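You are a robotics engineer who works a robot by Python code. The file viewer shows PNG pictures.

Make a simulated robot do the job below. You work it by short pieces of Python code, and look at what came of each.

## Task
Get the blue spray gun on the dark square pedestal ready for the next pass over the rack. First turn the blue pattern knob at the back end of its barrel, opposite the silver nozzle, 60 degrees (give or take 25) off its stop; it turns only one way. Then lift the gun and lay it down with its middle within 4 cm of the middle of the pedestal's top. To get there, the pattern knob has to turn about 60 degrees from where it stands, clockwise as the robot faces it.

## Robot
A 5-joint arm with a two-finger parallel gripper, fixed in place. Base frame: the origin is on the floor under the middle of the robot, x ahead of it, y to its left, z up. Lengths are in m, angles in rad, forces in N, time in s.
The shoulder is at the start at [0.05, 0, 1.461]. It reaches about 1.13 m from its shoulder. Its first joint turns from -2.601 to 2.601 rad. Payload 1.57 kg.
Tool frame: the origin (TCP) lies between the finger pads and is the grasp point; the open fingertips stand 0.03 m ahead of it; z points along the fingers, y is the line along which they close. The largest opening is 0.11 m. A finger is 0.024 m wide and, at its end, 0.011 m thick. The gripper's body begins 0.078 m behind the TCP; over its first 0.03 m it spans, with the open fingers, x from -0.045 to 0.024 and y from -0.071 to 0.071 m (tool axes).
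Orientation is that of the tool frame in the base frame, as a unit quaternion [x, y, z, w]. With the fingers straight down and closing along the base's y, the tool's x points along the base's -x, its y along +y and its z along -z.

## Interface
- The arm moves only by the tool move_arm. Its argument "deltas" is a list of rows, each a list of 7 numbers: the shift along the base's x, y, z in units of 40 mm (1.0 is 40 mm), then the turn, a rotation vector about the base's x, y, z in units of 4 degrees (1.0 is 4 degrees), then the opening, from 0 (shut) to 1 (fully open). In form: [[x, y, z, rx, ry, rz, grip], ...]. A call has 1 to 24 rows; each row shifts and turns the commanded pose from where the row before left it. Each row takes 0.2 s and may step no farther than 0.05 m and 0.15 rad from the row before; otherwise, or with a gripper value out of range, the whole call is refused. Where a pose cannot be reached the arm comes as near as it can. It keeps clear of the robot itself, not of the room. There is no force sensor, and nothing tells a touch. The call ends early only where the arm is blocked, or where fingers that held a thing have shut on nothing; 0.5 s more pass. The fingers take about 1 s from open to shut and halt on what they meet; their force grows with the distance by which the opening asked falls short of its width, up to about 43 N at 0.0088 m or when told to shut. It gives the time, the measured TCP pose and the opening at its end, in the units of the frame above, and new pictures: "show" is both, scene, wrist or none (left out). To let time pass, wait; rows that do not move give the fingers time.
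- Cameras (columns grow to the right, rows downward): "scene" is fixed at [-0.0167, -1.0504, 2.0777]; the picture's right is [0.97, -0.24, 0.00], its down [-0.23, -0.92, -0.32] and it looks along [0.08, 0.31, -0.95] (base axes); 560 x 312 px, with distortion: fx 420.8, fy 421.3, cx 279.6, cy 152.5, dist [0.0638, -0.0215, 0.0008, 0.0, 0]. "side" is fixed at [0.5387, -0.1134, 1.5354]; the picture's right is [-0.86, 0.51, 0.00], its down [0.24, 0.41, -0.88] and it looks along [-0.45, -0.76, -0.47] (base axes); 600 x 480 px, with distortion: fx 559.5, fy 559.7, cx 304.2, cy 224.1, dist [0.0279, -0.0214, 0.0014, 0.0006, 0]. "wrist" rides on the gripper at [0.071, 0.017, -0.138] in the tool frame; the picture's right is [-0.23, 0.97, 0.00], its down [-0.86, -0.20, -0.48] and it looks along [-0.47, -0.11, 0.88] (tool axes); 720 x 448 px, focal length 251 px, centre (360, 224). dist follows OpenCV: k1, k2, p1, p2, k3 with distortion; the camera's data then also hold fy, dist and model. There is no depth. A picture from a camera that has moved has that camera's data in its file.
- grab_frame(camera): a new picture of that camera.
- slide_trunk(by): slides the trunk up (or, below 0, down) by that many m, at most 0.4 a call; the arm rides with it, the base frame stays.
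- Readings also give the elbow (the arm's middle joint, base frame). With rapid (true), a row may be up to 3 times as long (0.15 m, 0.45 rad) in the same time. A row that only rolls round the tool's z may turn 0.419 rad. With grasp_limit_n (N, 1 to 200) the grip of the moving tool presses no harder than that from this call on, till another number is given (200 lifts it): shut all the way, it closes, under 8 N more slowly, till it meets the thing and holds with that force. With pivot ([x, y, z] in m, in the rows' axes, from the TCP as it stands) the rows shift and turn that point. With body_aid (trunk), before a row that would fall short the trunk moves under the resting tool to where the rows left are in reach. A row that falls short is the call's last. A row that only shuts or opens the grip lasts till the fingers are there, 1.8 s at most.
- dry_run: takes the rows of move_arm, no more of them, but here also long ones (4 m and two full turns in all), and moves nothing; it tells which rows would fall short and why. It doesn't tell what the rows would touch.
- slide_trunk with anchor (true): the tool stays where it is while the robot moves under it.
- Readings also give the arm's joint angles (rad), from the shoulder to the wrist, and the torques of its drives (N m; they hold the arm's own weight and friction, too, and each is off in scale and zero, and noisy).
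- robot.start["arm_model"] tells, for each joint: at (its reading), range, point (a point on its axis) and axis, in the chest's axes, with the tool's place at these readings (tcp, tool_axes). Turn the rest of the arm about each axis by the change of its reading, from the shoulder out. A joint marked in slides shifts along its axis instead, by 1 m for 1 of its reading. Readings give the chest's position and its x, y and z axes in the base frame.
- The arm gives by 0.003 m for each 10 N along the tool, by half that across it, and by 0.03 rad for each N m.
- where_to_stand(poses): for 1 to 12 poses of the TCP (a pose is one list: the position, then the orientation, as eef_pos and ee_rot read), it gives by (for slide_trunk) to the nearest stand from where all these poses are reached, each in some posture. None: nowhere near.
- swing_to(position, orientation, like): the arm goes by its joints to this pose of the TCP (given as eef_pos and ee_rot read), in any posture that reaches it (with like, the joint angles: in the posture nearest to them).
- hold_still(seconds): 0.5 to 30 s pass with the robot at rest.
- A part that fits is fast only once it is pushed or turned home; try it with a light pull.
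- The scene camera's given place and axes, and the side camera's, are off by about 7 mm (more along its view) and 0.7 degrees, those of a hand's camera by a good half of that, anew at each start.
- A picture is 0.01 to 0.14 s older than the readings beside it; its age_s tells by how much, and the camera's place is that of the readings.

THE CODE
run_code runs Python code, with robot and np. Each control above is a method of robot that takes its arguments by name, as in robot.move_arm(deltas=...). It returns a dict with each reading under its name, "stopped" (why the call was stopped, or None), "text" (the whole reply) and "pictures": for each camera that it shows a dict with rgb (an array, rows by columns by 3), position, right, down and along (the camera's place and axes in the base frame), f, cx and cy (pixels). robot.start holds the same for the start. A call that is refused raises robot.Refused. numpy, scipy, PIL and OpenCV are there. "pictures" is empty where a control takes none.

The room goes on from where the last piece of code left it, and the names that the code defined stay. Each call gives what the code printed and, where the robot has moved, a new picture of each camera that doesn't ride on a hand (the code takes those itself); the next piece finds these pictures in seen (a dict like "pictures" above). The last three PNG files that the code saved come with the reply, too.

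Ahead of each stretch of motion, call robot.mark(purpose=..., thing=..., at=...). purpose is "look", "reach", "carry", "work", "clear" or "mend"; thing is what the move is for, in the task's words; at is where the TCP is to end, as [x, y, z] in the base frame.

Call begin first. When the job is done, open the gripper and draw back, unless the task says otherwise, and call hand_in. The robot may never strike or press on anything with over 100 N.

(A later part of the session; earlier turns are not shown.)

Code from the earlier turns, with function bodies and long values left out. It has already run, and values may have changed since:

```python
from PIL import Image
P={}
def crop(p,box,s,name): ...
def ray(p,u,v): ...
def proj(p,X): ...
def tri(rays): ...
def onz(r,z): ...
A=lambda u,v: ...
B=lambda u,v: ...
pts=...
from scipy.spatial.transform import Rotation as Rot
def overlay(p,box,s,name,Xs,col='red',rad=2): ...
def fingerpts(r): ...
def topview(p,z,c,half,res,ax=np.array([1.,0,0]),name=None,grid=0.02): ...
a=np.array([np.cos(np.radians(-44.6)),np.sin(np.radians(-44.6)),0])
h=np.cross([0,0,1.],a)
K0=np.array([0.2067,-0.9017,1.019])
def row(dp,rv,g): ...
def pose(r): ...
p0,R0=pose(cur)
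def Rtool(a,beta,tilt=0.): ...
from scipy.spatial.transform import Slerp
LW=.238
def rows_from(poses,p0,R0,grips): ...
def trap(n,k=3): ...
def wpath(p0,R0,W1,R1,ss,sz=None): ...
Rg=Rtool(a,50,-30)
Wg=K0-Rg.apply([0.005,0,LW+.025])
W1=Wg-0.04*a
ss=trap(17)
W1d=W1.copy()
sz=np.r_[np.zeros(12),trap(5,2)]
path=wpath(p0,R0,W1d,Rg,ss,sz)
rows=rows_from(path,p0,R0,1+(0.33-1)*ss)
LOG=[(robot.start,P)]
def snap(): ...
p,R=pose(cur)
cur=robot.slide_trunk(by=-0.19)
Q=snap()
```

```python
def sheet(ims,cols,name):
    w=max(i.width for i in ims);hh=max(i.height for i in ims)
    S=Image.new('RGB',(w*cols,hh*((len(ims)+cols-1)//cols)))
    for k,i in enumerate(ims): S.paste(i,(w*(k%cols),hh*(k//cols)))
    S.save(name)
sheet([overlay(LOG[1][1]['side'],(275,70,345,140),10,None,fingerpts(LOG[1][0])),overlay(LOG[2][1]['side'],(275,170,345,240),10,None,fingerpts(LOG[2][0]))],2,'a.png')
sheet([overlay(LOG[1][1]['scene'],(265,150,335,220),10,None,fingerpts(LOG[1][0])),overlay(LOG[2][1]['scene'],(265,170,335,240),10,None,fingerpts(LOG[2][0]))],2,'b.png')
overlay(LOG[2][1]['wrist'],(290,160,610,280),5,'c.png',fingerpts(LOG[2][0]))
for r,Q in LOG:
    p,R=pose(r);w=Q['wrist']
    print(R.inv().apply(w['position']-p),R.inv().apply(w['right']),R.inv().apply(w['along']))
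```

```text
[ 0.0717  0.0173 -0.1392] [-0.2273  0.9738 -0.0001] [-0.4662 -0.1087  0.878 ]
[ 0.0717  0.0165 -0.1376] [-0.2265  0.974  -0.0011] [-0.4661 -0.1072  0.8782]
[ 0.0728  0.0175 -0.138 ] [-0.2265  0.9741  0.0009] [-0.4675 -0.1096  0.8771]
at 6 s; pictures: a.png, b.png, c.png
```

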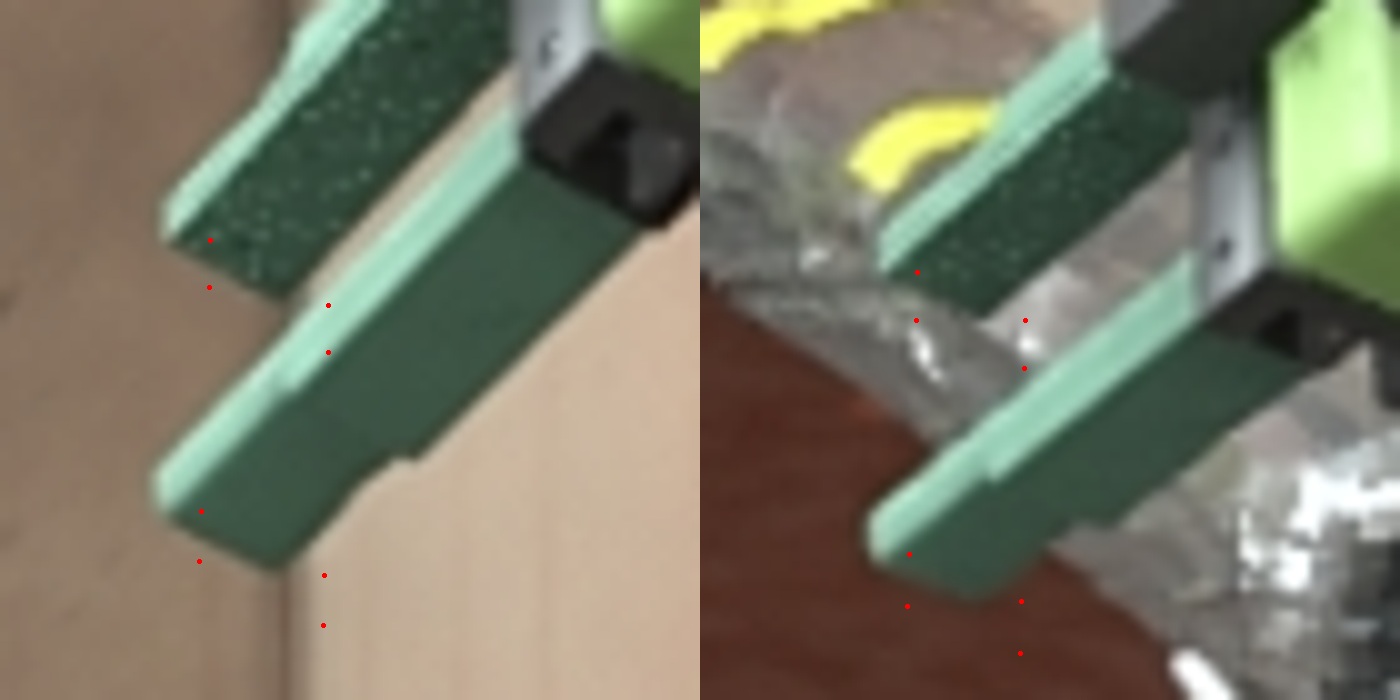

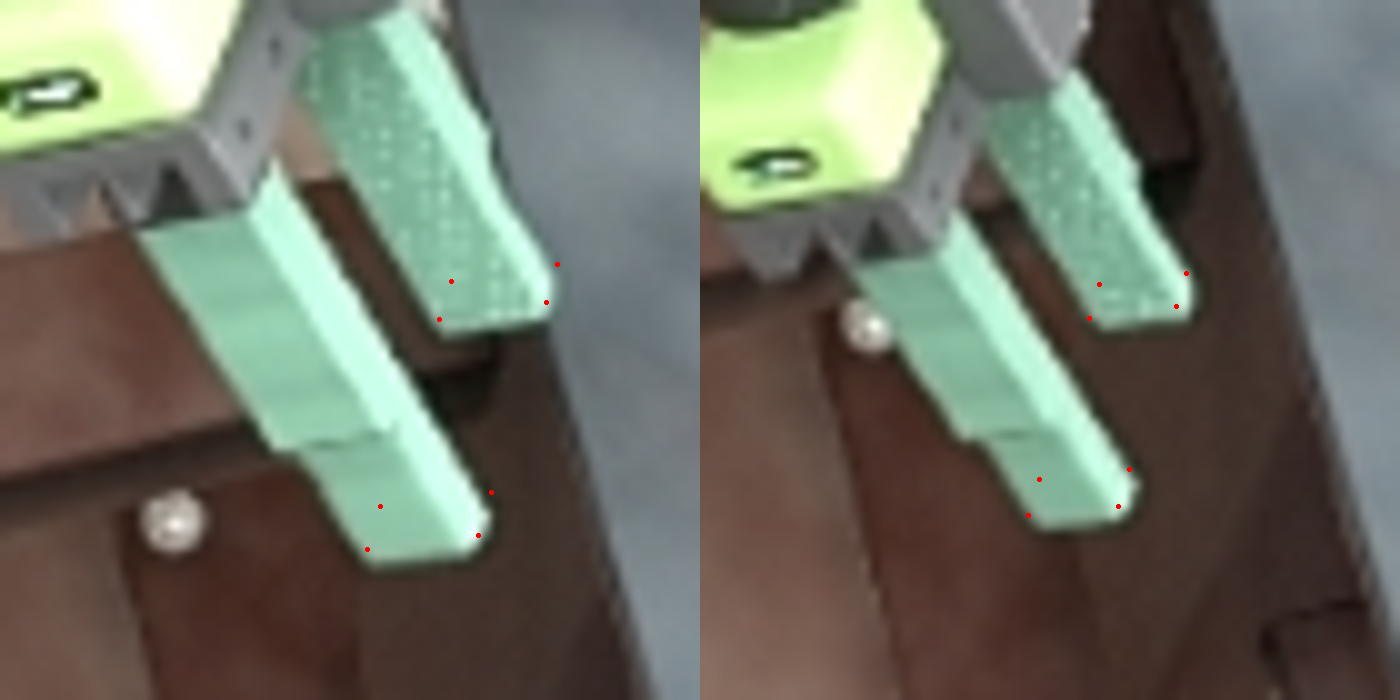

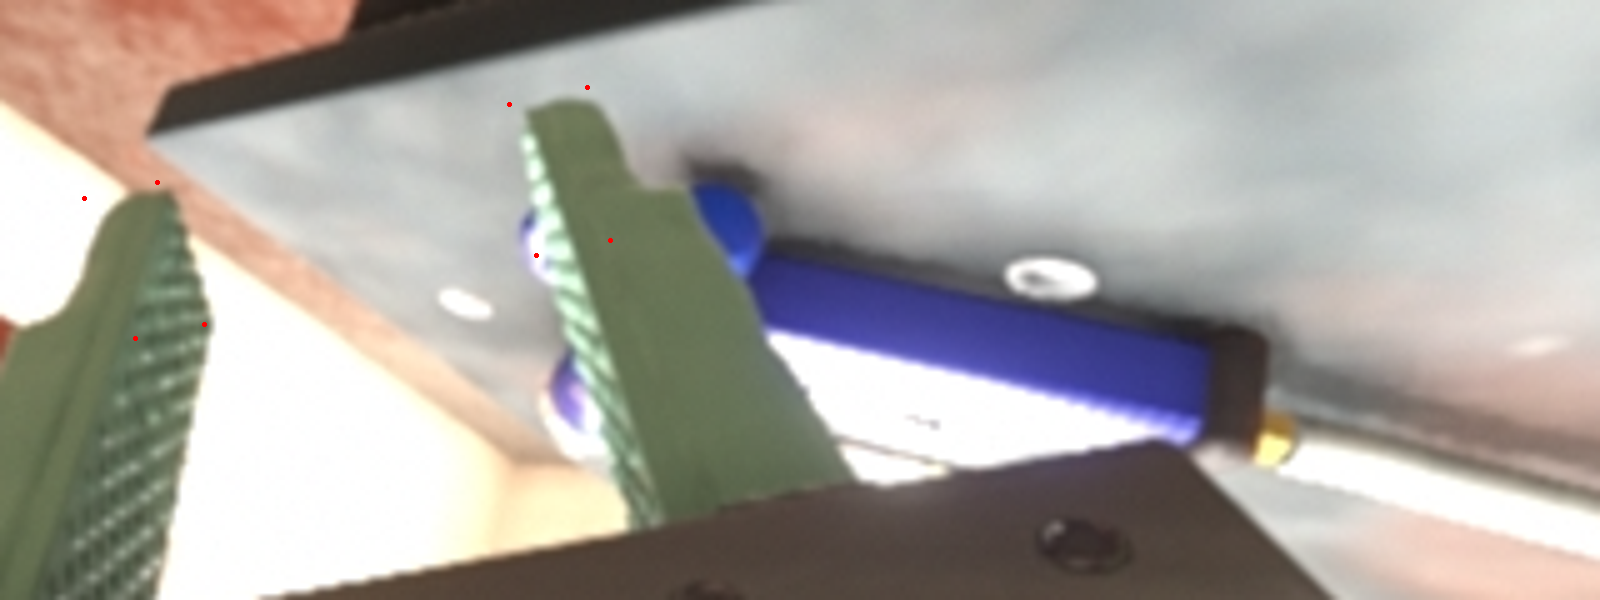

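```python
from scipy.optimize import least_squares
def px(box,s,u,v): return np.array([box[0]+u/s-.5,box[1]+v/s-.5])
FO=[];WO=[]
def fobs(i,cam,box,s,off,lst,sig=.6):
    r,Q=LOG[i];F=fingerpts(r);uv=proj(Q[cam],F);p,R=pose(r)
    for (u,v),(u2,v2) in lst:
        k=np.argmin(np.linalg.norm(uv-px(box,s,u-off,v),axis=1))
        FO.append((i,cam,R.inv().apply(F[k]-p),px(box,s,u2-off,v2),sig))
fobs(0,'side',(500,40),8,0,[((192,702),(155,655)),((261,685),(221,637)),((155,689),(119,641)),((599,839),(562,790)),((643,854),(607,803)),((713,834),(672,784))])
fobs(0,'scene',(20,120),8,800,[((1367,319),(1371,326)),((1410,706),(1415,722)),((1415,746),(1417,760))],1.)
fobs(1,'side',(275,70),10,0,[((209,287),(163,240)),((199,561),(155,513)),((323,625),(279,576)),((201,511),(156,468))])
fobs(2,'side',(275,170),10,700,[((916,320),(876,271)),((1024,368),(982,317)),((907,606),(868,558)),((1020,653),(980,603)),((909,554),(869,508))])
fobs(1,'scene',(265,150),10,0,[((439,319),(442,336)),((546,302),(547,318)),((367,549),(371,568)),((478,535),(478,553)),((491,492),(492,512))])
fobs(2,'scene',(265,170),10,700,[((1089,318),(1101,331)),((1176,306),(1188,320)),((1028,515),(1040,531)),((1118,506),(1128,521)),((1129,469),(1140,484))])
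fobs(2,'wrist',(290,160),5,0,[((157,182),(172,190)),((204,324),(214,326)),((509,104),(522,108))],.8)
fobs(0,'wrist',(180,140),4,0,[((412,253),(426,263)),((458,363),(468,368)),((1014,119),(1026,130)),((1026,245),(1033,247))],.8)
for k,(u,v) in pts.items():
    if k in('cap','hook','trig'):continue
    sg=1. if k in('nut','nut2','bend') else .5
    WO+= [(0,'scene',k,np.array(u),sg),(0,'side',k,np.array(v),sg)]
WO+=[(0,'scene','bolt4',np.array(A(482,834)),.5),(0,'scene','speck',np.array(A(391,331)),.5),(0,'side','speck',np.array(B(627,780)),.5)]
def wobs(i,cam,box,s,d,sig=.6):
    for k,(u,v) in d.items(): WO.append((i,cam,k,px(box,s,u,v),1.5 if k in('nut','nut2','bend') else sig))
wobs(1,'wrist',(340,60),4,{'c_-x-y':(76,166),'c_+x-y':(418,571),'c_+x+y':(1442,473),'bolt1':(714,161),'bolt2':(821,472),'bolt3':(454,519),'bolt4':(287,303),'knob':(489,137),'bend':(660,381),'nut':(850,268),'nut2':(435,353),'speck':(1031,155)})
wobs(2,'wrist',(290,160),5,{'c_-x-y':(146,135),'bolt4':(465,304),'bolt1':(1051,279),'nut':(1275,437),'speck':(1536,347)})
CAMP=np.array([.0715,.017,-.138]);_r=np.array([-.227,.9739,0]);_al=np.array([-.4665,-.1087,.8778]);CAMR=Rot.from_matrix(np.c_[_r,np.cross(_al,_r),_al])
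def camR(p): return Rot.from_matrix(np.c_[p['right'],p['down'],p['along']])
def tool0(i):
    r,Q=LOG[i];p,R=pose(r);R2=camR(Q['wrist'])*CAMR.inv();p2=Q['wrist']['position']-R2.apply(CAMP)
    return (p+p2)/2,Rot.concatenate([R,R2]).mean()
def solve():
    global X,names,cam,tool,PT
    names=sorted({o[2] for o in WO});n=len(LOG);T0=[tool0(i) for i in range(n)]
    def tool(i,x=None):
        x=X if x is None else x
        d=x[18+6*i:24+6*i];return T0[i][0]+d[:3],Rot.from_rotvec(d[3:])*T0[i][1]
    def cam(i,c,x=None):
        x=X if x is None else x
        q=dict(LOG[i][1][c])
        if c=='wrist':
            p,R=tool(i,x);pos=p+R.apply(CAMP+x[12:15]);Rc=R*CAMR*Rot.from_rotvec(x[15:18])
        else:
            d=x[0:6] if c=='scene' else x[6:12];pos=q['position']+d[:3];Rc=camR(q)*Rot.from_rotvec(d[3:])
        M=Rc.as_matrix();q.update(position=pos,right=M[:,0],down=M[:,1],along=M[:,2]);return q
    sig=np.r_[[.006]*3,[.01]*3,[.006]*3,[.01]*3,[.003]*3,[.006]*3,np.tile([.0008]*3+[.0015]*3,n)]
    m=len(sig)
    x0=np.r_[np.zeros(m),np.concatenate([tri([ray(LOG[o[0]][1][o[1]],*o[3]) for o in WO if o[2]==k])[0] for k in names])]
    keys={(o[0],o[1]) for o in FO+WO}
    def res(x):
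        C={k:cam(*k,x) for k in keys};T=[tool(i,x) for i in range(n)];Pn=dict(zip(names,x[m:].reshape(-1,3)))
        r=[(proj(C[i,c],T[i][0]+T[i][1].apply(l))[0]-uv)/s for i,c,l,uv,s in FO]
        r+=[(proj(C[i,c],Pn[k])[0]-uv)/s for i,c,k,uv,s in WO]
        zz=np.array([Pn[k][2] for k in names if k.startswith('c_') or k.startswith('speck')])
        return np.r_[np.concatenate(r),x[:m]/sig,(zz-zz.mean())/.0003]
    s=least_squares(res,x0,x_scale=.001,loss='soft_l1');X=s.x
    PT=dict(zip(names,X[m:].reshape(-1,3)));sd=np.sqrt(np.diag(np.linalg.inv(s.jac.T@s.jac)))
    print('rms',np.sqrt(np.mean(s.fun**2)),'max',np.abs(s.fun).max());print(X[:m].reshape(-1,6))
    for k,e in zip(names,sd[m:].reshape(-1,3)): print(k,PT[k],e)
solve()
```

```text
rms 0.5200965837107239 max 2.1489428057107673
[[ 0.0071  0.001  -0.0044  0.0015 -0.0087  0.0023]
 [-0.0025  0.0036  0.0021 -0.01    0.0032  0.0042]
 [ 0.0024 -0.0001 -0.0016 -0.0009 -0.0051 -0.0015]
 [ 0.0001  0.0001 -0.      0.0001 -0.      0.0002]
 [-0.0006 -0.0001 -0.0002  0.0002  0.0002 -0.0005]
 [ 0.0004 -0.0001  0.0003 -0.0006 -0.      0.0004]]
bend [ 0.3475 -0.8812  1.0114] [0.0018 0.0021 0.0022]
bolt1 [ 0.2593 -0.8413  0.995 ] [0.0012 0.0012 0.0012]
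bolt2 [ 0.4476 -0.8416  0.9956] [0.0015 0.0016 0.0015]
bolt3 [ 0.4476 -1.0204  0.9945] [0.0019 0.0018 0.0017]
bolt4 [ 0.2584 -1.0203  0.9954] [0.0016 0.0015 0.0017]
c_+x+y [ 0.5035 -0.6628  0.9929] [0.0016 0.0017 0.0012]
c_+x-y [ 0.5021 -1.0704  0.993 ] [0.0019 0.0019 0.0012]
c_-x+y [ 0.1524 -0.662   0.993 ] [0.0013 0.0014 0.0012]
c_-x-y [ 0.151 -1.069  0.993] [0.0013 0.0016 0.0012]
knob [ 0.2044 -0.8961  1.0117] [0.0012 0.0012 0.0015]
nut [ 0.3053 -0.8081  1.0154] [0.0018 0.0017 0.0025]
nut2 [ 0.2976 -0.9581  1.0129] [0.0018 0.0022 0.0023]
speck [ 0.2975 -0.7621  0.9933] [0.0012 0.0012 0.0012]
at 6 s; pictures: none, as the robot has not moved
```

```python
K=PT['knob'].copy();ZT=0.993
sheet([topview(cam(*k),K[2],K+.01*a-.01*h,.04,.00015,a,grid=.01) for k in[(0,'scene'),(0,'side'),(1,'wrist')]],3,'a.png')
def gunmodel(K,a):
    hh=np.cross([0,0,1.],a);hh/=np.linalg.norm(hh);up=np.cross(a,hh);L=[]
    for s,r in[(-.005,.012),(.005,.012),(.02,.0145),(.124,.0175)]:
        for t in np.linspace(0,2*np.pi,24,endpoint=False): L.append(K+s*a+r*(np.cos(t)*hh+np.sin(t)*up))
    for s in np.arange(0,.16,.01): L.append(K+s*a)
    for s,y in[(.01,-.027),(.018,-.040),(.041,-.036),(.045,-.022)]:
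        L.append(K+s*a+y*hh)
    return np.array(L)
G=gunmodel(K,a)
overlay(cam(0,'side'),(150,228,250,278),15,'b.png',G)
sheet([overlay(cam(1,'wrist'),(410,78,490,170),9,None,G),overlay(cam(0,'scene'),(340,195,415,260),10,None,G)],2,'c.png')
```

```text
at 6 s; pictures: a.png, b.png, c.png
```

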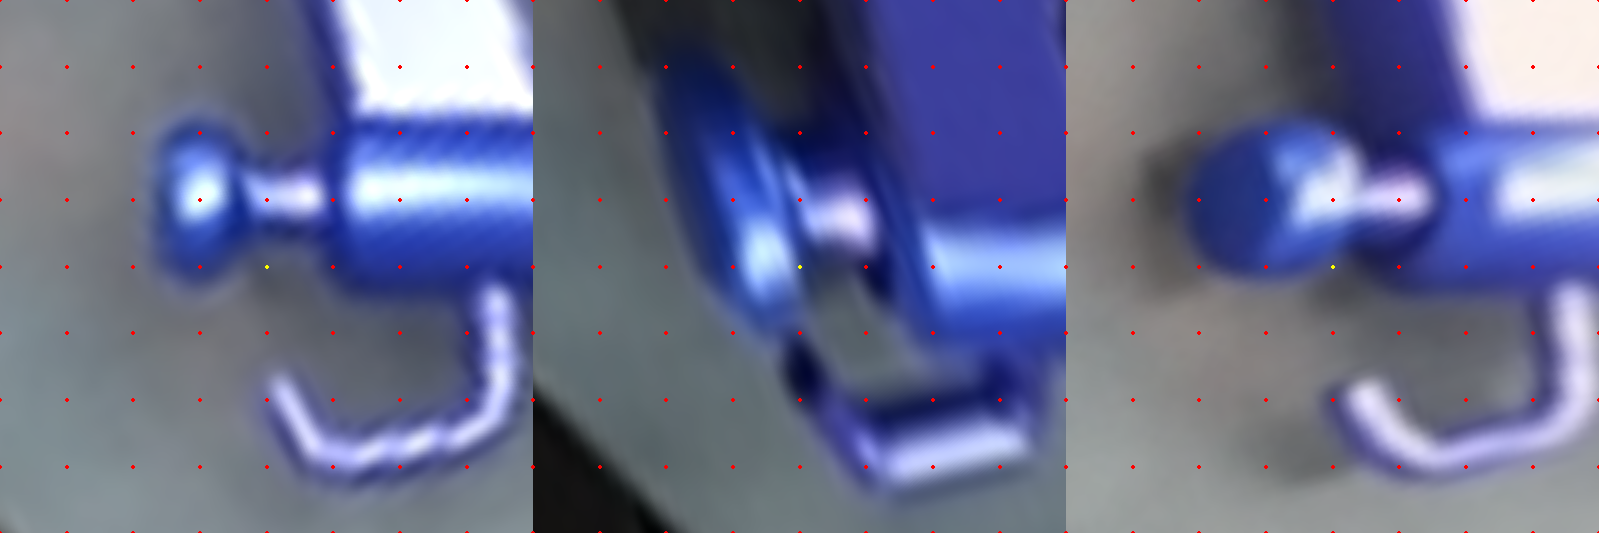

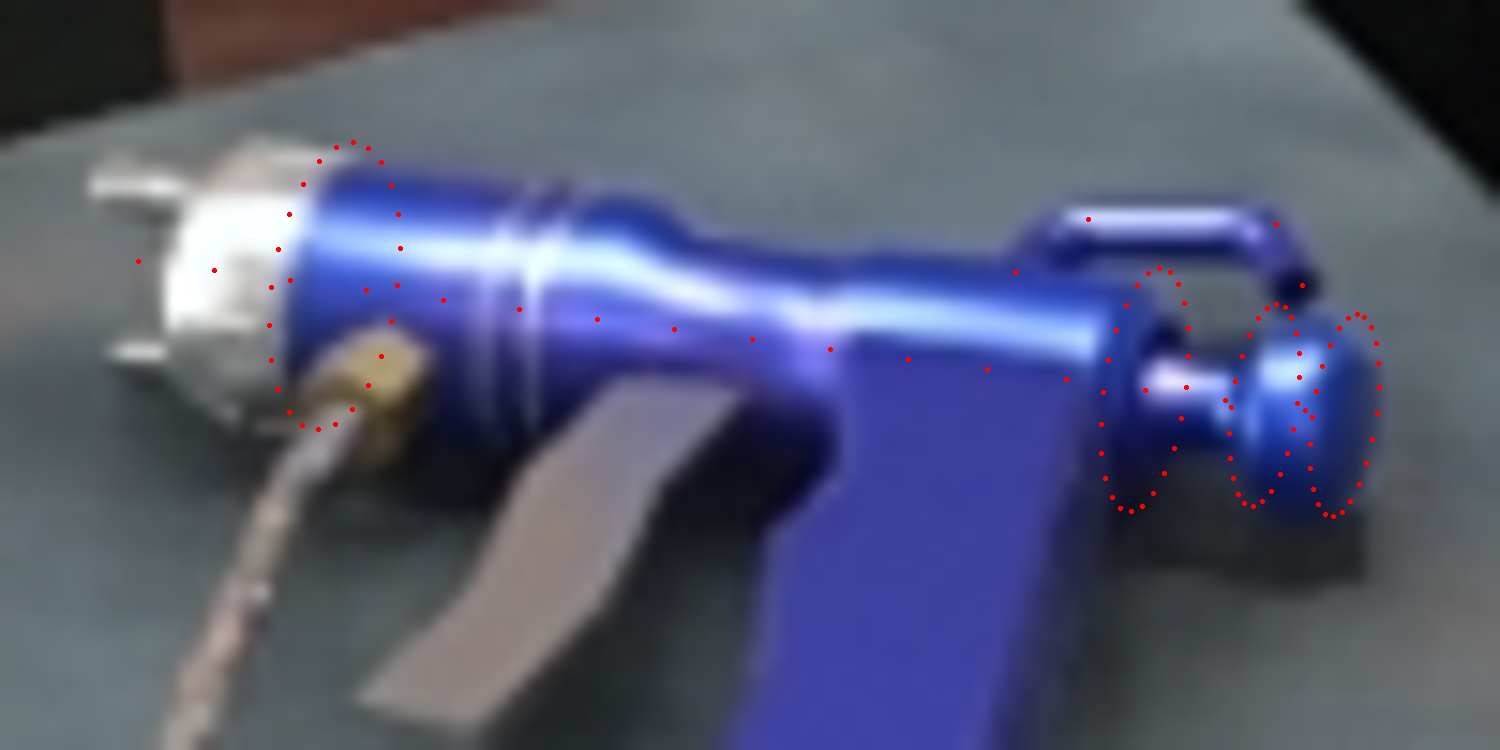

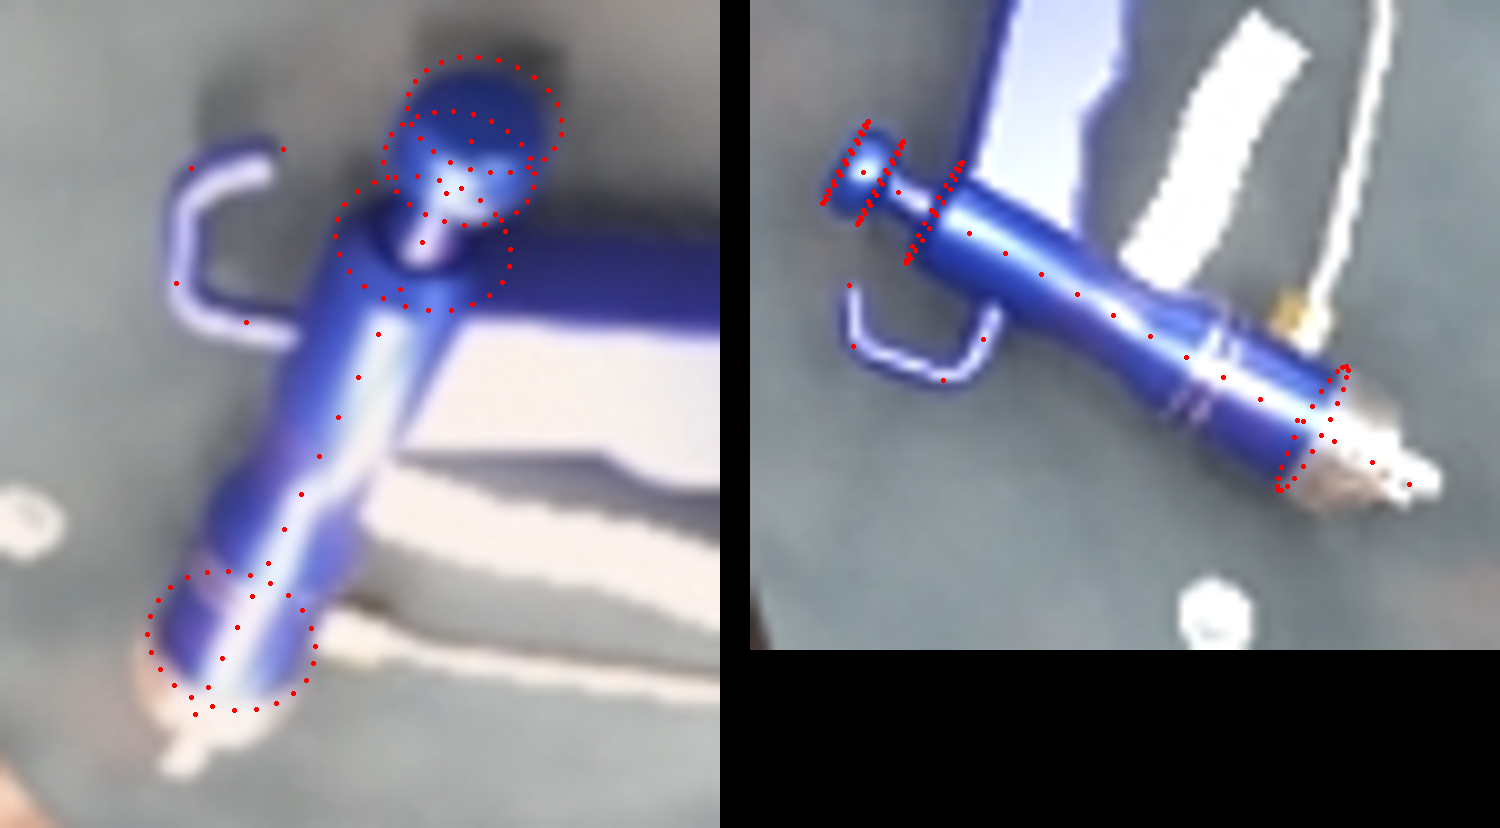

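```python
from scipy.optimize import brentq
def turnpath(K,a,be,kt,ts,Wz=None):
    off=kt+[0,0,LW]
    if Wz is None: Wz=(K-Rtool(a,be,ts[0]).apply(off))[2]
    out=[];bs=[]
    for t in ts:
        b=brentq(lambda b:(K-Rtool(a,b,t).apply(off))[2]-Wz,10,89);R=Rtool(a,b,t);out.append((K-R.apply(kt),R));bs.append(b)
    return out,np.array(bs),Wz
def boxd(q,lo,hi): return np.linalg.norm(np.maximum(np.maximum(lo-q,q-hi),0),axis=-1)
def corners(lo,hi): return np.array([[x,y,z] for x in(lo[0],hi[0]) for y in(lo[1],hi[1]) for z in(lo[2],hi[2])])
def clear(p,R,w,K,a):
    hh=np.cross([0,0,1.],a)
    fb=[(np.array([-.012,w/2,-.005]),np.array([.012,w/2+.011,.03])),(np.array([-.012,-w/2-.011,-.005]),np.array([.012,-w/2,.03])),
        (np.array([-.013,w/2,-.07]),np.array([.013,w/2+.016,.002])),(np.array([-.013,-w/2-.016,-.07]),np.array([.013,-w/2,.002]))]
    tab=min((R.apply(corners(*b))+p)[:,2].min() for b in fb)-ZT
    hk=np.array([K+(.0115+.007*s)*a+(-.028-.011*s)*hh for s in np.linspace(0,1,6)])
    hook=min(boxd(R.inv().apply(hk-p),*b).min() for b in fb)-.003
    br=np.array([K+.02*a+.0135*(np.cos(t)*hh+np.sin(t)*np.array([0,0,1.])) for t in np.linspace(0,6.3,30)]+[K+(.02-.22*(y-.012))*a+y*hh+[0,0,z] for y in np.arange(.012,.05,.003) for z in np.linspace(-.012,.012,7)])
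    bar=min(boxd(R.inv().apply(br-p),*b).min() for b in fb)
    body=(R.apply(np.r_[corners([-.024,-.071,-.108],[.024,.071,-.078]),corners([-.035,-.065,-.13],[.035,.065,-.108])])+p)[:,2].min()-ZT
    cm=R.apply(CAMP+[.005,0,-.012])+p
    camc=boxd(cm,np.array([.151,-1.07,0]),np.array([.503,-.662,ZT]))-.028
    return np.array([tab,hook,bar,body,camc])
for be in(45,55,60,63):
  for mx,mz in[(.005,.004),(.007,.004),(.009,.004),(.007,.003),(.007,.005)]:
    kt=np.array([.012-mx,0,.03-mz]);pa,bs,Wz=turnpath(K,a,be,kt,np.linspace(-30,30,13))
    c=np.min([clear(p,R,.023,K,a) for p,R in pa],0);co=np.min([clear(p,R,.031,K,a) for p,R in(pa[0],pa[-1])],0)
    print(be,mx,mz,'dβ %.1f Wz %.4f'%(np.ptp(bs),Wz),c*1000,co[:3]*1000)
```

```text
45 0.005 0.004 dβ 7.6 Wz 1.1776 [ 1.8927 -1.2513  1.7598 36.4304 54.4428] [-0.1073 -3.      0.7122]
45 0.007 0.004 dβ 7.5 Wz 1.1764 [ 0.6679 -0.9699  2.6107 35.2057 53.9536] [-1.3321 -1.9688  2.0339]
45 0.009 0.004 dβ 7.4 Wz 1.1752 [-0.5568  0.2411  4.0076 33.9809 53.5077] [-2.5568  0.0312  3.5909]
45 0.007 0.003 dβ 7.5 Wz 1.1770 [ 1.2803 -0.9699  3.5064 35.8181 54.6164] [-0.7197 -1.9688  2.5615]
45 0.007 0.005 dβ 7.5 Wz 1.1758 [ 0.0556 -0.9699  1.8267 34.5933 53.2909] [-1.9444 -1.9688  1.8044]
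55 0.005 0.004 dβ 5.5 Wz 1.1478 [ 1.8701 -1.2513  2.6852 22.7542 42.8247] [-0.1299 -3.      2.5359]
55 0.007 0.004 dβ 5.4 Wz 1.1463 [ 0.4513 -0.9529  4.2142 21.3354 42.904 ] [-1.5487 -1.9357  3.3582]
55 0.009 0.004 dβ 5.3 Wz 1.1449 [-0.9676  0.1162  5.6042 19.9166 43.0388] [-2.9676  0.0643  4.6773]
55 0.007 0.003 dβ 5.4 Wz 1.1468 [ 0.948  -0.9529  4.7573 21.8321 43.519 ] [-1.052  -1.9357  4.162 ]
55 0.007 0.005 dβ 5.4 Wz 1.1458 [-0.0455 -0.9529  3.6376 20.8387 42.2892] [-2.0455 -1.9357  2.6893]
60 0.005 0.004 dβ 4.6 Wz 1.1312 [ 1.922  -1.2513  3.9556 15.4374 40.8618] [-0.078  -3.      3.1239]
60 0.007 0.004 dβ 4.5 Wz 1.1297 [ 0.422  -1.0449  4.8798 13.9374 41.289 ] [-1.578  -2.1256  4.4959]
60 0.009 0.004 dβ 4.5 Wz 1.1282 [-1.078   0.0451  6.3228 12.4374 41.7708] [-3.078  -0.1256  5.3155]
60 0.007 0.003 dβ 4.5 Wz 1.1302 [ 0.855  -1.0449  5.6778 14.3704 41.8826] [-1.145  -2.1256  5.2519]
60 0.007 0.005 dβ 4.5 Wz 1.1293 [-0.011  -1.0449  4.1698 13.5043 40.6959] [-2.011  -2.1256  3.601 ]
63 0.005 0.004 dβ 4.1 Wz 1.1209 [ 1.9732 -1.2513  4.8706 10.9256 41.0245] [-0.0268 -3.      3.8518]
63 0.007 0.004 dβ 4.0 Wz 1.1193 [ 0.4299 -1.1182  5.4922  9.3824 41.656 ] [-1.5701 -2.305   5.0423]
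63 0.009 0.004 dβ 4.0 Wz 1.1178 [-1.1133  0.1979  6.6787  7.8391 42.3387] [-3.1133 -0.305   5.8564]
63 0.007 0.003 dβ 4.0 Wz 1.1197 [ 0.8231 -0.9181  6.377   9.7755 42.2383] [-1.1769 -1.8702  5.7783]
63 0.007 0.005 dβ 4.0 Wz 1.1189 [ 0.0368 -1.1182  4.6542  8.9892 41.0743] [-1.9632 -2.305   4.3527]
at 6 s; pictures: none, as the robot has not moved
```

```python
p,R=tool(2)
Bx=np.r_[corners([-.02,-.06,-.098],[.02,.06,-.078]),corners([-.033,-.06,-.128],[.033,.06,-.098])]
def edges(lo,hi,n=12):
    c=corners(lo,hi);L=[]
    for i in range(8):
        for j in range(i):
            if bin(i^j).count('1')==1:L+=list(np.linspace(c[i],c[j],n))
    return np.array(L)
Bx=np.r_[edges([-.02,-.06,-.098],[.02,.06,-.078]),edges([-.033,-.06,-.128],[.033,.06,-.098])]
sheet([overlay(cam(2,'side'),(290,120,420,240),6,None,R.apply(Bx)+p,rad=1.5),overlay(cam(2,'scene'),(235,135,325,230),8,None,R.apply(Bx)+p,rad=1.5)],2,'a.png')
for uv in[(385,610),(1046,494)]:
    o,d=ray(cam(2,'wrist'),uv[0]/2-.5,uv[1]/2-.5);o=R.inv().apply(o-p);d=R.inv().apply(d);print(o+d*(-.078-o[2])/d[2])
kt=np.array([.012-.005,0,.03-.003])
for be in(58,60,62,64):
    pa,bs,Wz=turnpath(K,a,be,kt,np.linspace(-32,26,13))
    print(be,Wz,bs.max(),bs[-1],1000*np.min([clear(p,R,.023,K,a) for p,R in pa],0),1000*clear(*pa[0],.030,K,a),1000*clear(*pa[-1],.028,K,a))
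```

```text
[ 0.0236 -0.0542 -0.078 ]
[ 0.0231  0.0536 -0.078 ]
58 1.13577854079355 63.57803957179629 60.116803791822825 [ 1.7867 -0.1999  4.1123 15.9903 40.8413] [-0.068  11.691   3.6927 15.9903 40.8413] [ 2.4549 -2.1285 10.5751 21.3017 65.619 ]
60 1.1291614217501924 65.18593524518366 61.9631478027917 [ 1.7866  0.0026  4.6641 13.067  40.6261] [-0.0681 11.5307  4.0532 13.067  40.6261] [ 2.4608 -1.6091 11.1046 18.4025 61.6285]
62 1.1224011380513994 66.8058831649598 63.81523651680907 [ 1.7925  0.276   5.2545 10.1046 40.8604] [-0.0622 11.376   4.5025 10.1046 40.8604] [ 2.4721 -1.0892 11.6275 15.4621 57.6685]
64 1.115505926061516 68.43673907996043 65.67246010918777 [ 1.8045  0.6023  5.8152  7.1068 41.5255] [-0.0503 11.2273  5.0164  7.1068 41.5255] [ 2.489  -0.5719 12.1421 12.4843 53.7627]
at 6 s; pictures: a.png
```

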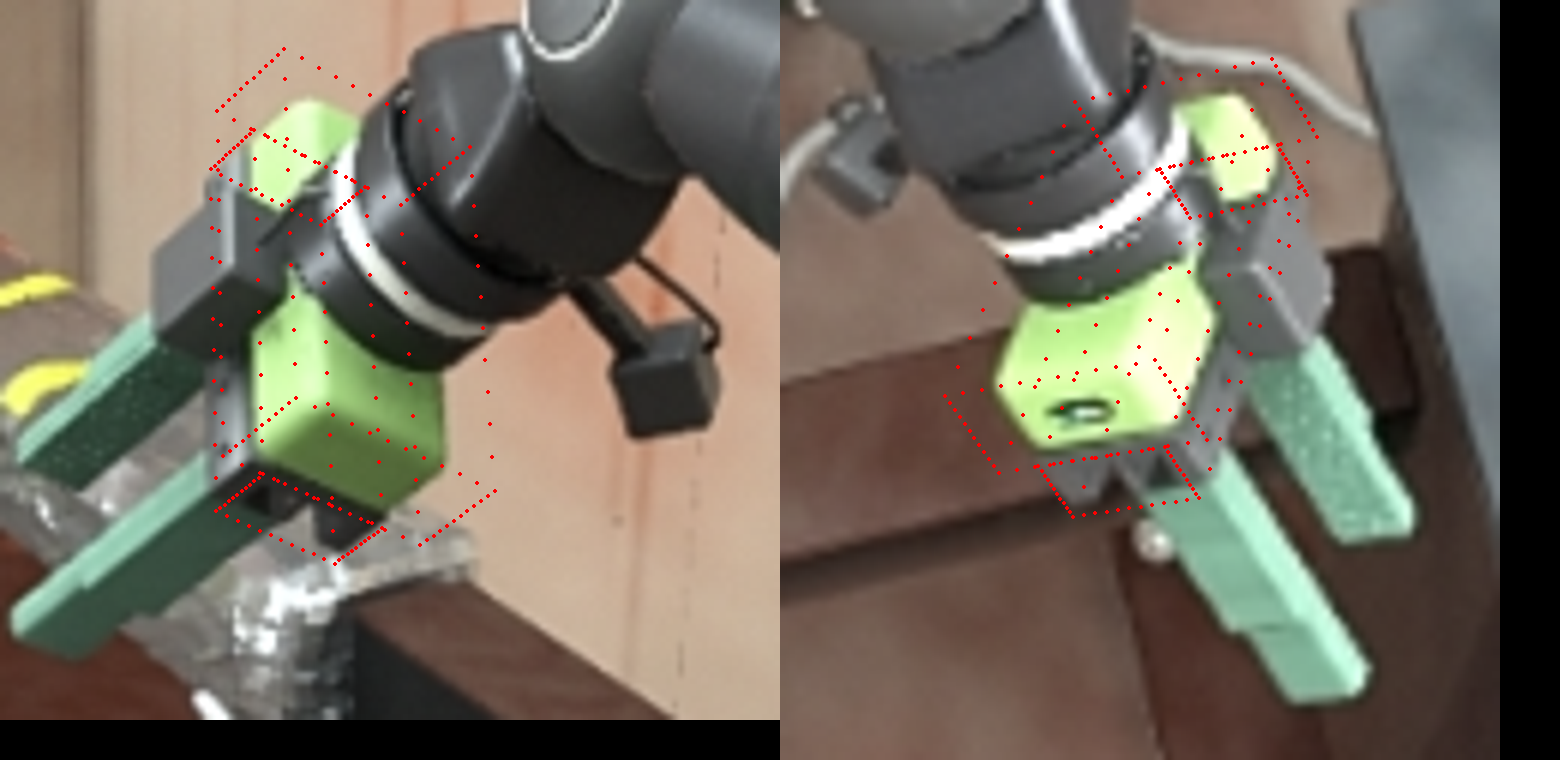

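```python
BE,T0_,T1_=67,-31,29
pa,bs,Wz=turnpath(K,a,BE,kt,np.linspace(T0_,T1_,13))
print(Wz,bs,1000*np.min([clear(p,R,.023,K,a) for p,R in pa],0),1000*clear(*pa[0],.030,K,a),1000*clear(*pa[-1],.028,K,a))
Kpre=K-0.035*pa[0][1].apply([0,0,1.])
(pre,),bpre,_=turnpath(Kpre,a,BE,kt,[T0_],Wz)
print(pre[0],bpre,1000*clear(*pre,.031,K,a))
p0,R0=tool(2)
W0=p0-R0.apply([0,0,LW]);print('W0',W0)
W1=pre[0]-pre[1].apply([0,0,LW]);W1[2]=W0[2]
ss=trap(7,2);path=wpath(p0,R0,W1,pre[1],ss)
GO=0.031/.11
rows=rows_from(path,p0,R0,.464+(GO-.464)*ss)
d=robot.dry_run(deltas=rows);print(d['text'])
if d['text'].startswith('every'):
    robot.mark(purpose='reach',thing='blue pattern knob',at=[float(x) for x in path[-1][0]])
    cur=robot.move_arm(deltas=rows);print(cur['text']);print(path[-1][0],path[-1][1].as_quat())
    Q=snap();overlay(cam(2,'wrist')|{'rgb':Q['wrist']['rgb']},(0,0,720,448),2,'c.png',[])
```

```text
1.1059315331462394 [67.     68.2044 69.1211 69.7992 70.2718 70.5603 70.6771 70.6272 70.4084
 70.0115 69.4188 68.6024 67.5203] [ 2.1158  0.1449  6.4943  3.8397 42.8461] [ 0.3131 10.7507  5.716   3.8397 43.2743] [ 1.4897 -0.5642 12.6415  5.6075 50.6052]
[ 0.1757 -0.8465  1.0369] [70.2093] [11.8244 45.1084 36.3027 10.571  65.2079]
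W0 [ 0.0079 -0.7104  1.2718]
every row is in reach
t: 7.9
eef_pos: [0.1763, -0.8444, 1.2021]
ee_rot: [0.158, 0.788, -0.412, 0.429]
gripper_width: 0.0298
joint angles: [1.576, 0.0, 0.0, 0.138, 1.084, -0.672, -1.745]
joint torques: [-0.3, -0.09, 0.07, -0.19, 0.75, 0.55, 0.06]
elbow: [0.0492, -0.5557, 1.273]
joints allow a turn about the tool's z of: [4.712, -1.222]
trunk travel left (down, up): [-0.766, 0.204]
chest position: [-0.0004, 0.0002, 1.2716]
chest axes: [[1.0, 0.0003, 0.0002], [-0.0003, 1.0, 0.0], [-0.0002, 0.0, 1.0]]
[ 0.1757 -0.8465  1.2027] [ 0.157   0.7877 -0.4126  0.4298]
at 8 s; pictures: scene, side, c.png
```

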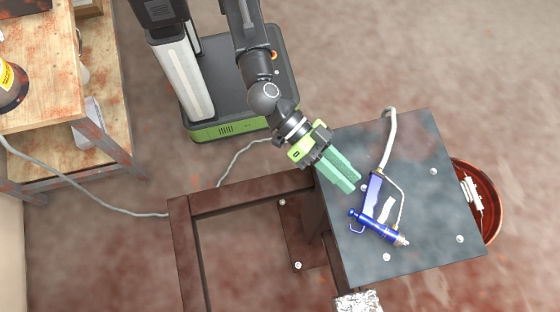

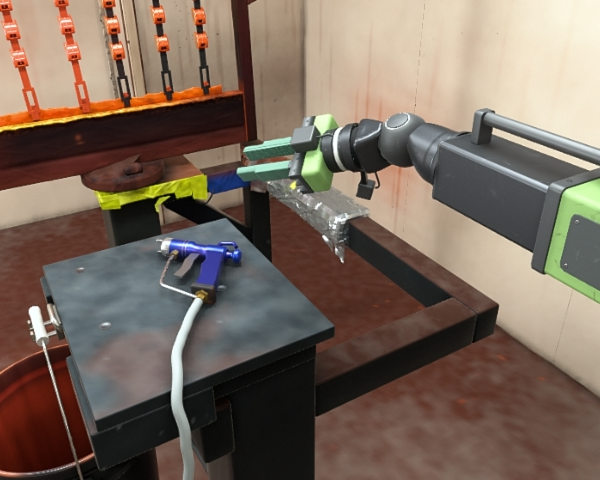

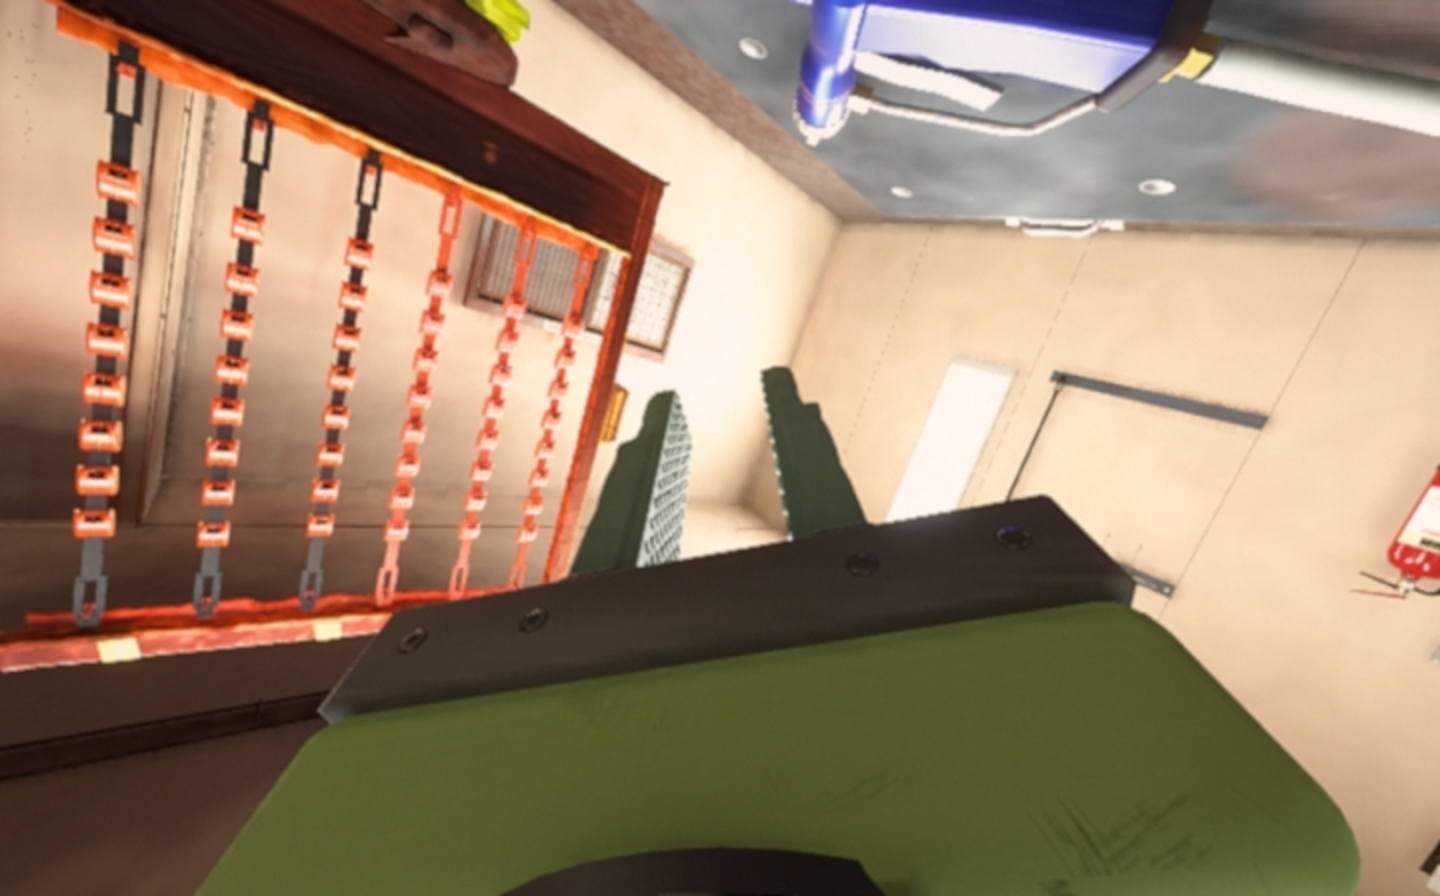

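```python
robot.mark(purpose='reach',thing='blue pattern knob',at=[0.1757,-0.8465,1.0777])
cur=robot.slide_trunk(by=-0.125);print(cur['text'])
Q=snap()
wobs(3,'wrist',(0,0),2,{'bolt4':(753,48),'bolt3':(901,191.5),'bolt2':(1157,187),'bend':(1030,130),'nut':(1195,62),'nut2':(858,101)})
solve()
def fp(i):
    p,R=tool(i);return fingerpts({'eef_pos':p,'ee_rot':R.as_quat(),'gripper_width':LOG[i][0]['gripper_width']})
overlay(cam(4,'wrist'),(280,90,560,270),6,'a.png',np.r_[fp(4),list(PT.values())])
sheet([overlay(cam(3,'side'),(230,130,300,200),10,None,fp(3)),overlay(cam(4,'side'),(230,205,300,275),10,None,fp(4))],2,'b.png')
sheet([overlay(cam(3,'scene'),(310,140,380,210),10,None,fp(3)),overlay(cam(4,'scene'),(310,160,380,230),10,None,fp(4))],2,'c.png')
```

```text
t: 9.8
eef_pos: [0.1753, -0.8453, 1.0773]
ee_rot: [0.158, 0.788, -0.412, 0.43]
gripper_width: 0.0298
joint angles: [1.578, 0.0, 0.0, 0.138, 1.087, -0.672, -1.747]
joint torques: [0.56, -0.11, 0.05, -0.4, 0.68, 0.45, -0.01]
elbow: [0.0451, -0.5556, 1.1482]
trunk travel left (down, up): [-0.641, 0.329]
chest position: [-0.0002, -0.0003, 1.147]
chest axes: [[1.0, 0.0003, 0.0002], [-0.0003, 1.0, 0.0], [-0.0002, 0.0, 1.0]]
rms 0.5029062232297036 max 2.1351148761177896
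[[ 0.0071  0.0007 -0.0039  0.002  -0.0086  0.0017]
 [-0.0025  0.0044  0.002  -0.0096  0.0027  0.0042]
 [ 0.0026 -0.0003 -0.0018 -0.0013 -0.0044 -0.0015]
 [ 0.0001  0.0001  0.      0.0001 -0.      0.0002]
 [-0.0004  0.     -0.0001  0.0002 -0.     -0.0005]
 [ 0.0006  0.0001  0.0004 -0.0007 -0.0002  0.0005]
 [-0.0003 -0.0002 -0.0003  0.0001  0.0003 -0.0002]
 [ 0.      0.      0.      0.      0.     -0.    ]]
bend [ 0.348  -0.8803  1.0113] [0.0017 0.0016 0.0017]
bolt1 [ 0.2597 -0.841   0.9951] [0.0012 0.0011 0.0012]
bolt2 [ 0.4481 -0.8411  0.9957] [0.0015 0.0013 0.0013]
bolt3 [ 0.448  -1.0202  0.9949] [0.0018 0.0016 0.0015]
bolt4 [ 0.2591 -1.0199  0.9959] [0.0014 0.0015 0.0014]
c_+x+y [ 0.5039 -0.6622  0.9931] [0.0015 0.0015 0.0012]
c_+x-y [ 0.5027 -1.0701  0.9933] [0.0019 0.0018 0.0012]
c_-x+y [ 0.1527 -0.6616  0.9932] [0.0013 0.0013 0.0011]
c_-x-y [ 0.1515 -1.0688  0.9932] [0.0012 0.0015 0.0011]
knob [ 0.2048 -0.8958  1.0118] [0.0011 0.0011 0.0015]
nut [ 0.306  -0.8072  1.016 ] [0.0017 0.0013 0.0016]
nut2 [ 0.2978 -0.9582  1.0134] [0.0017 0.0019 0.0018]
speck [ 0.2979 -0.7616  0.9935] [0.0012 0.0011 0.0011]
at 10 s; pictures: scene, side, a.png, b.png, c.png
```

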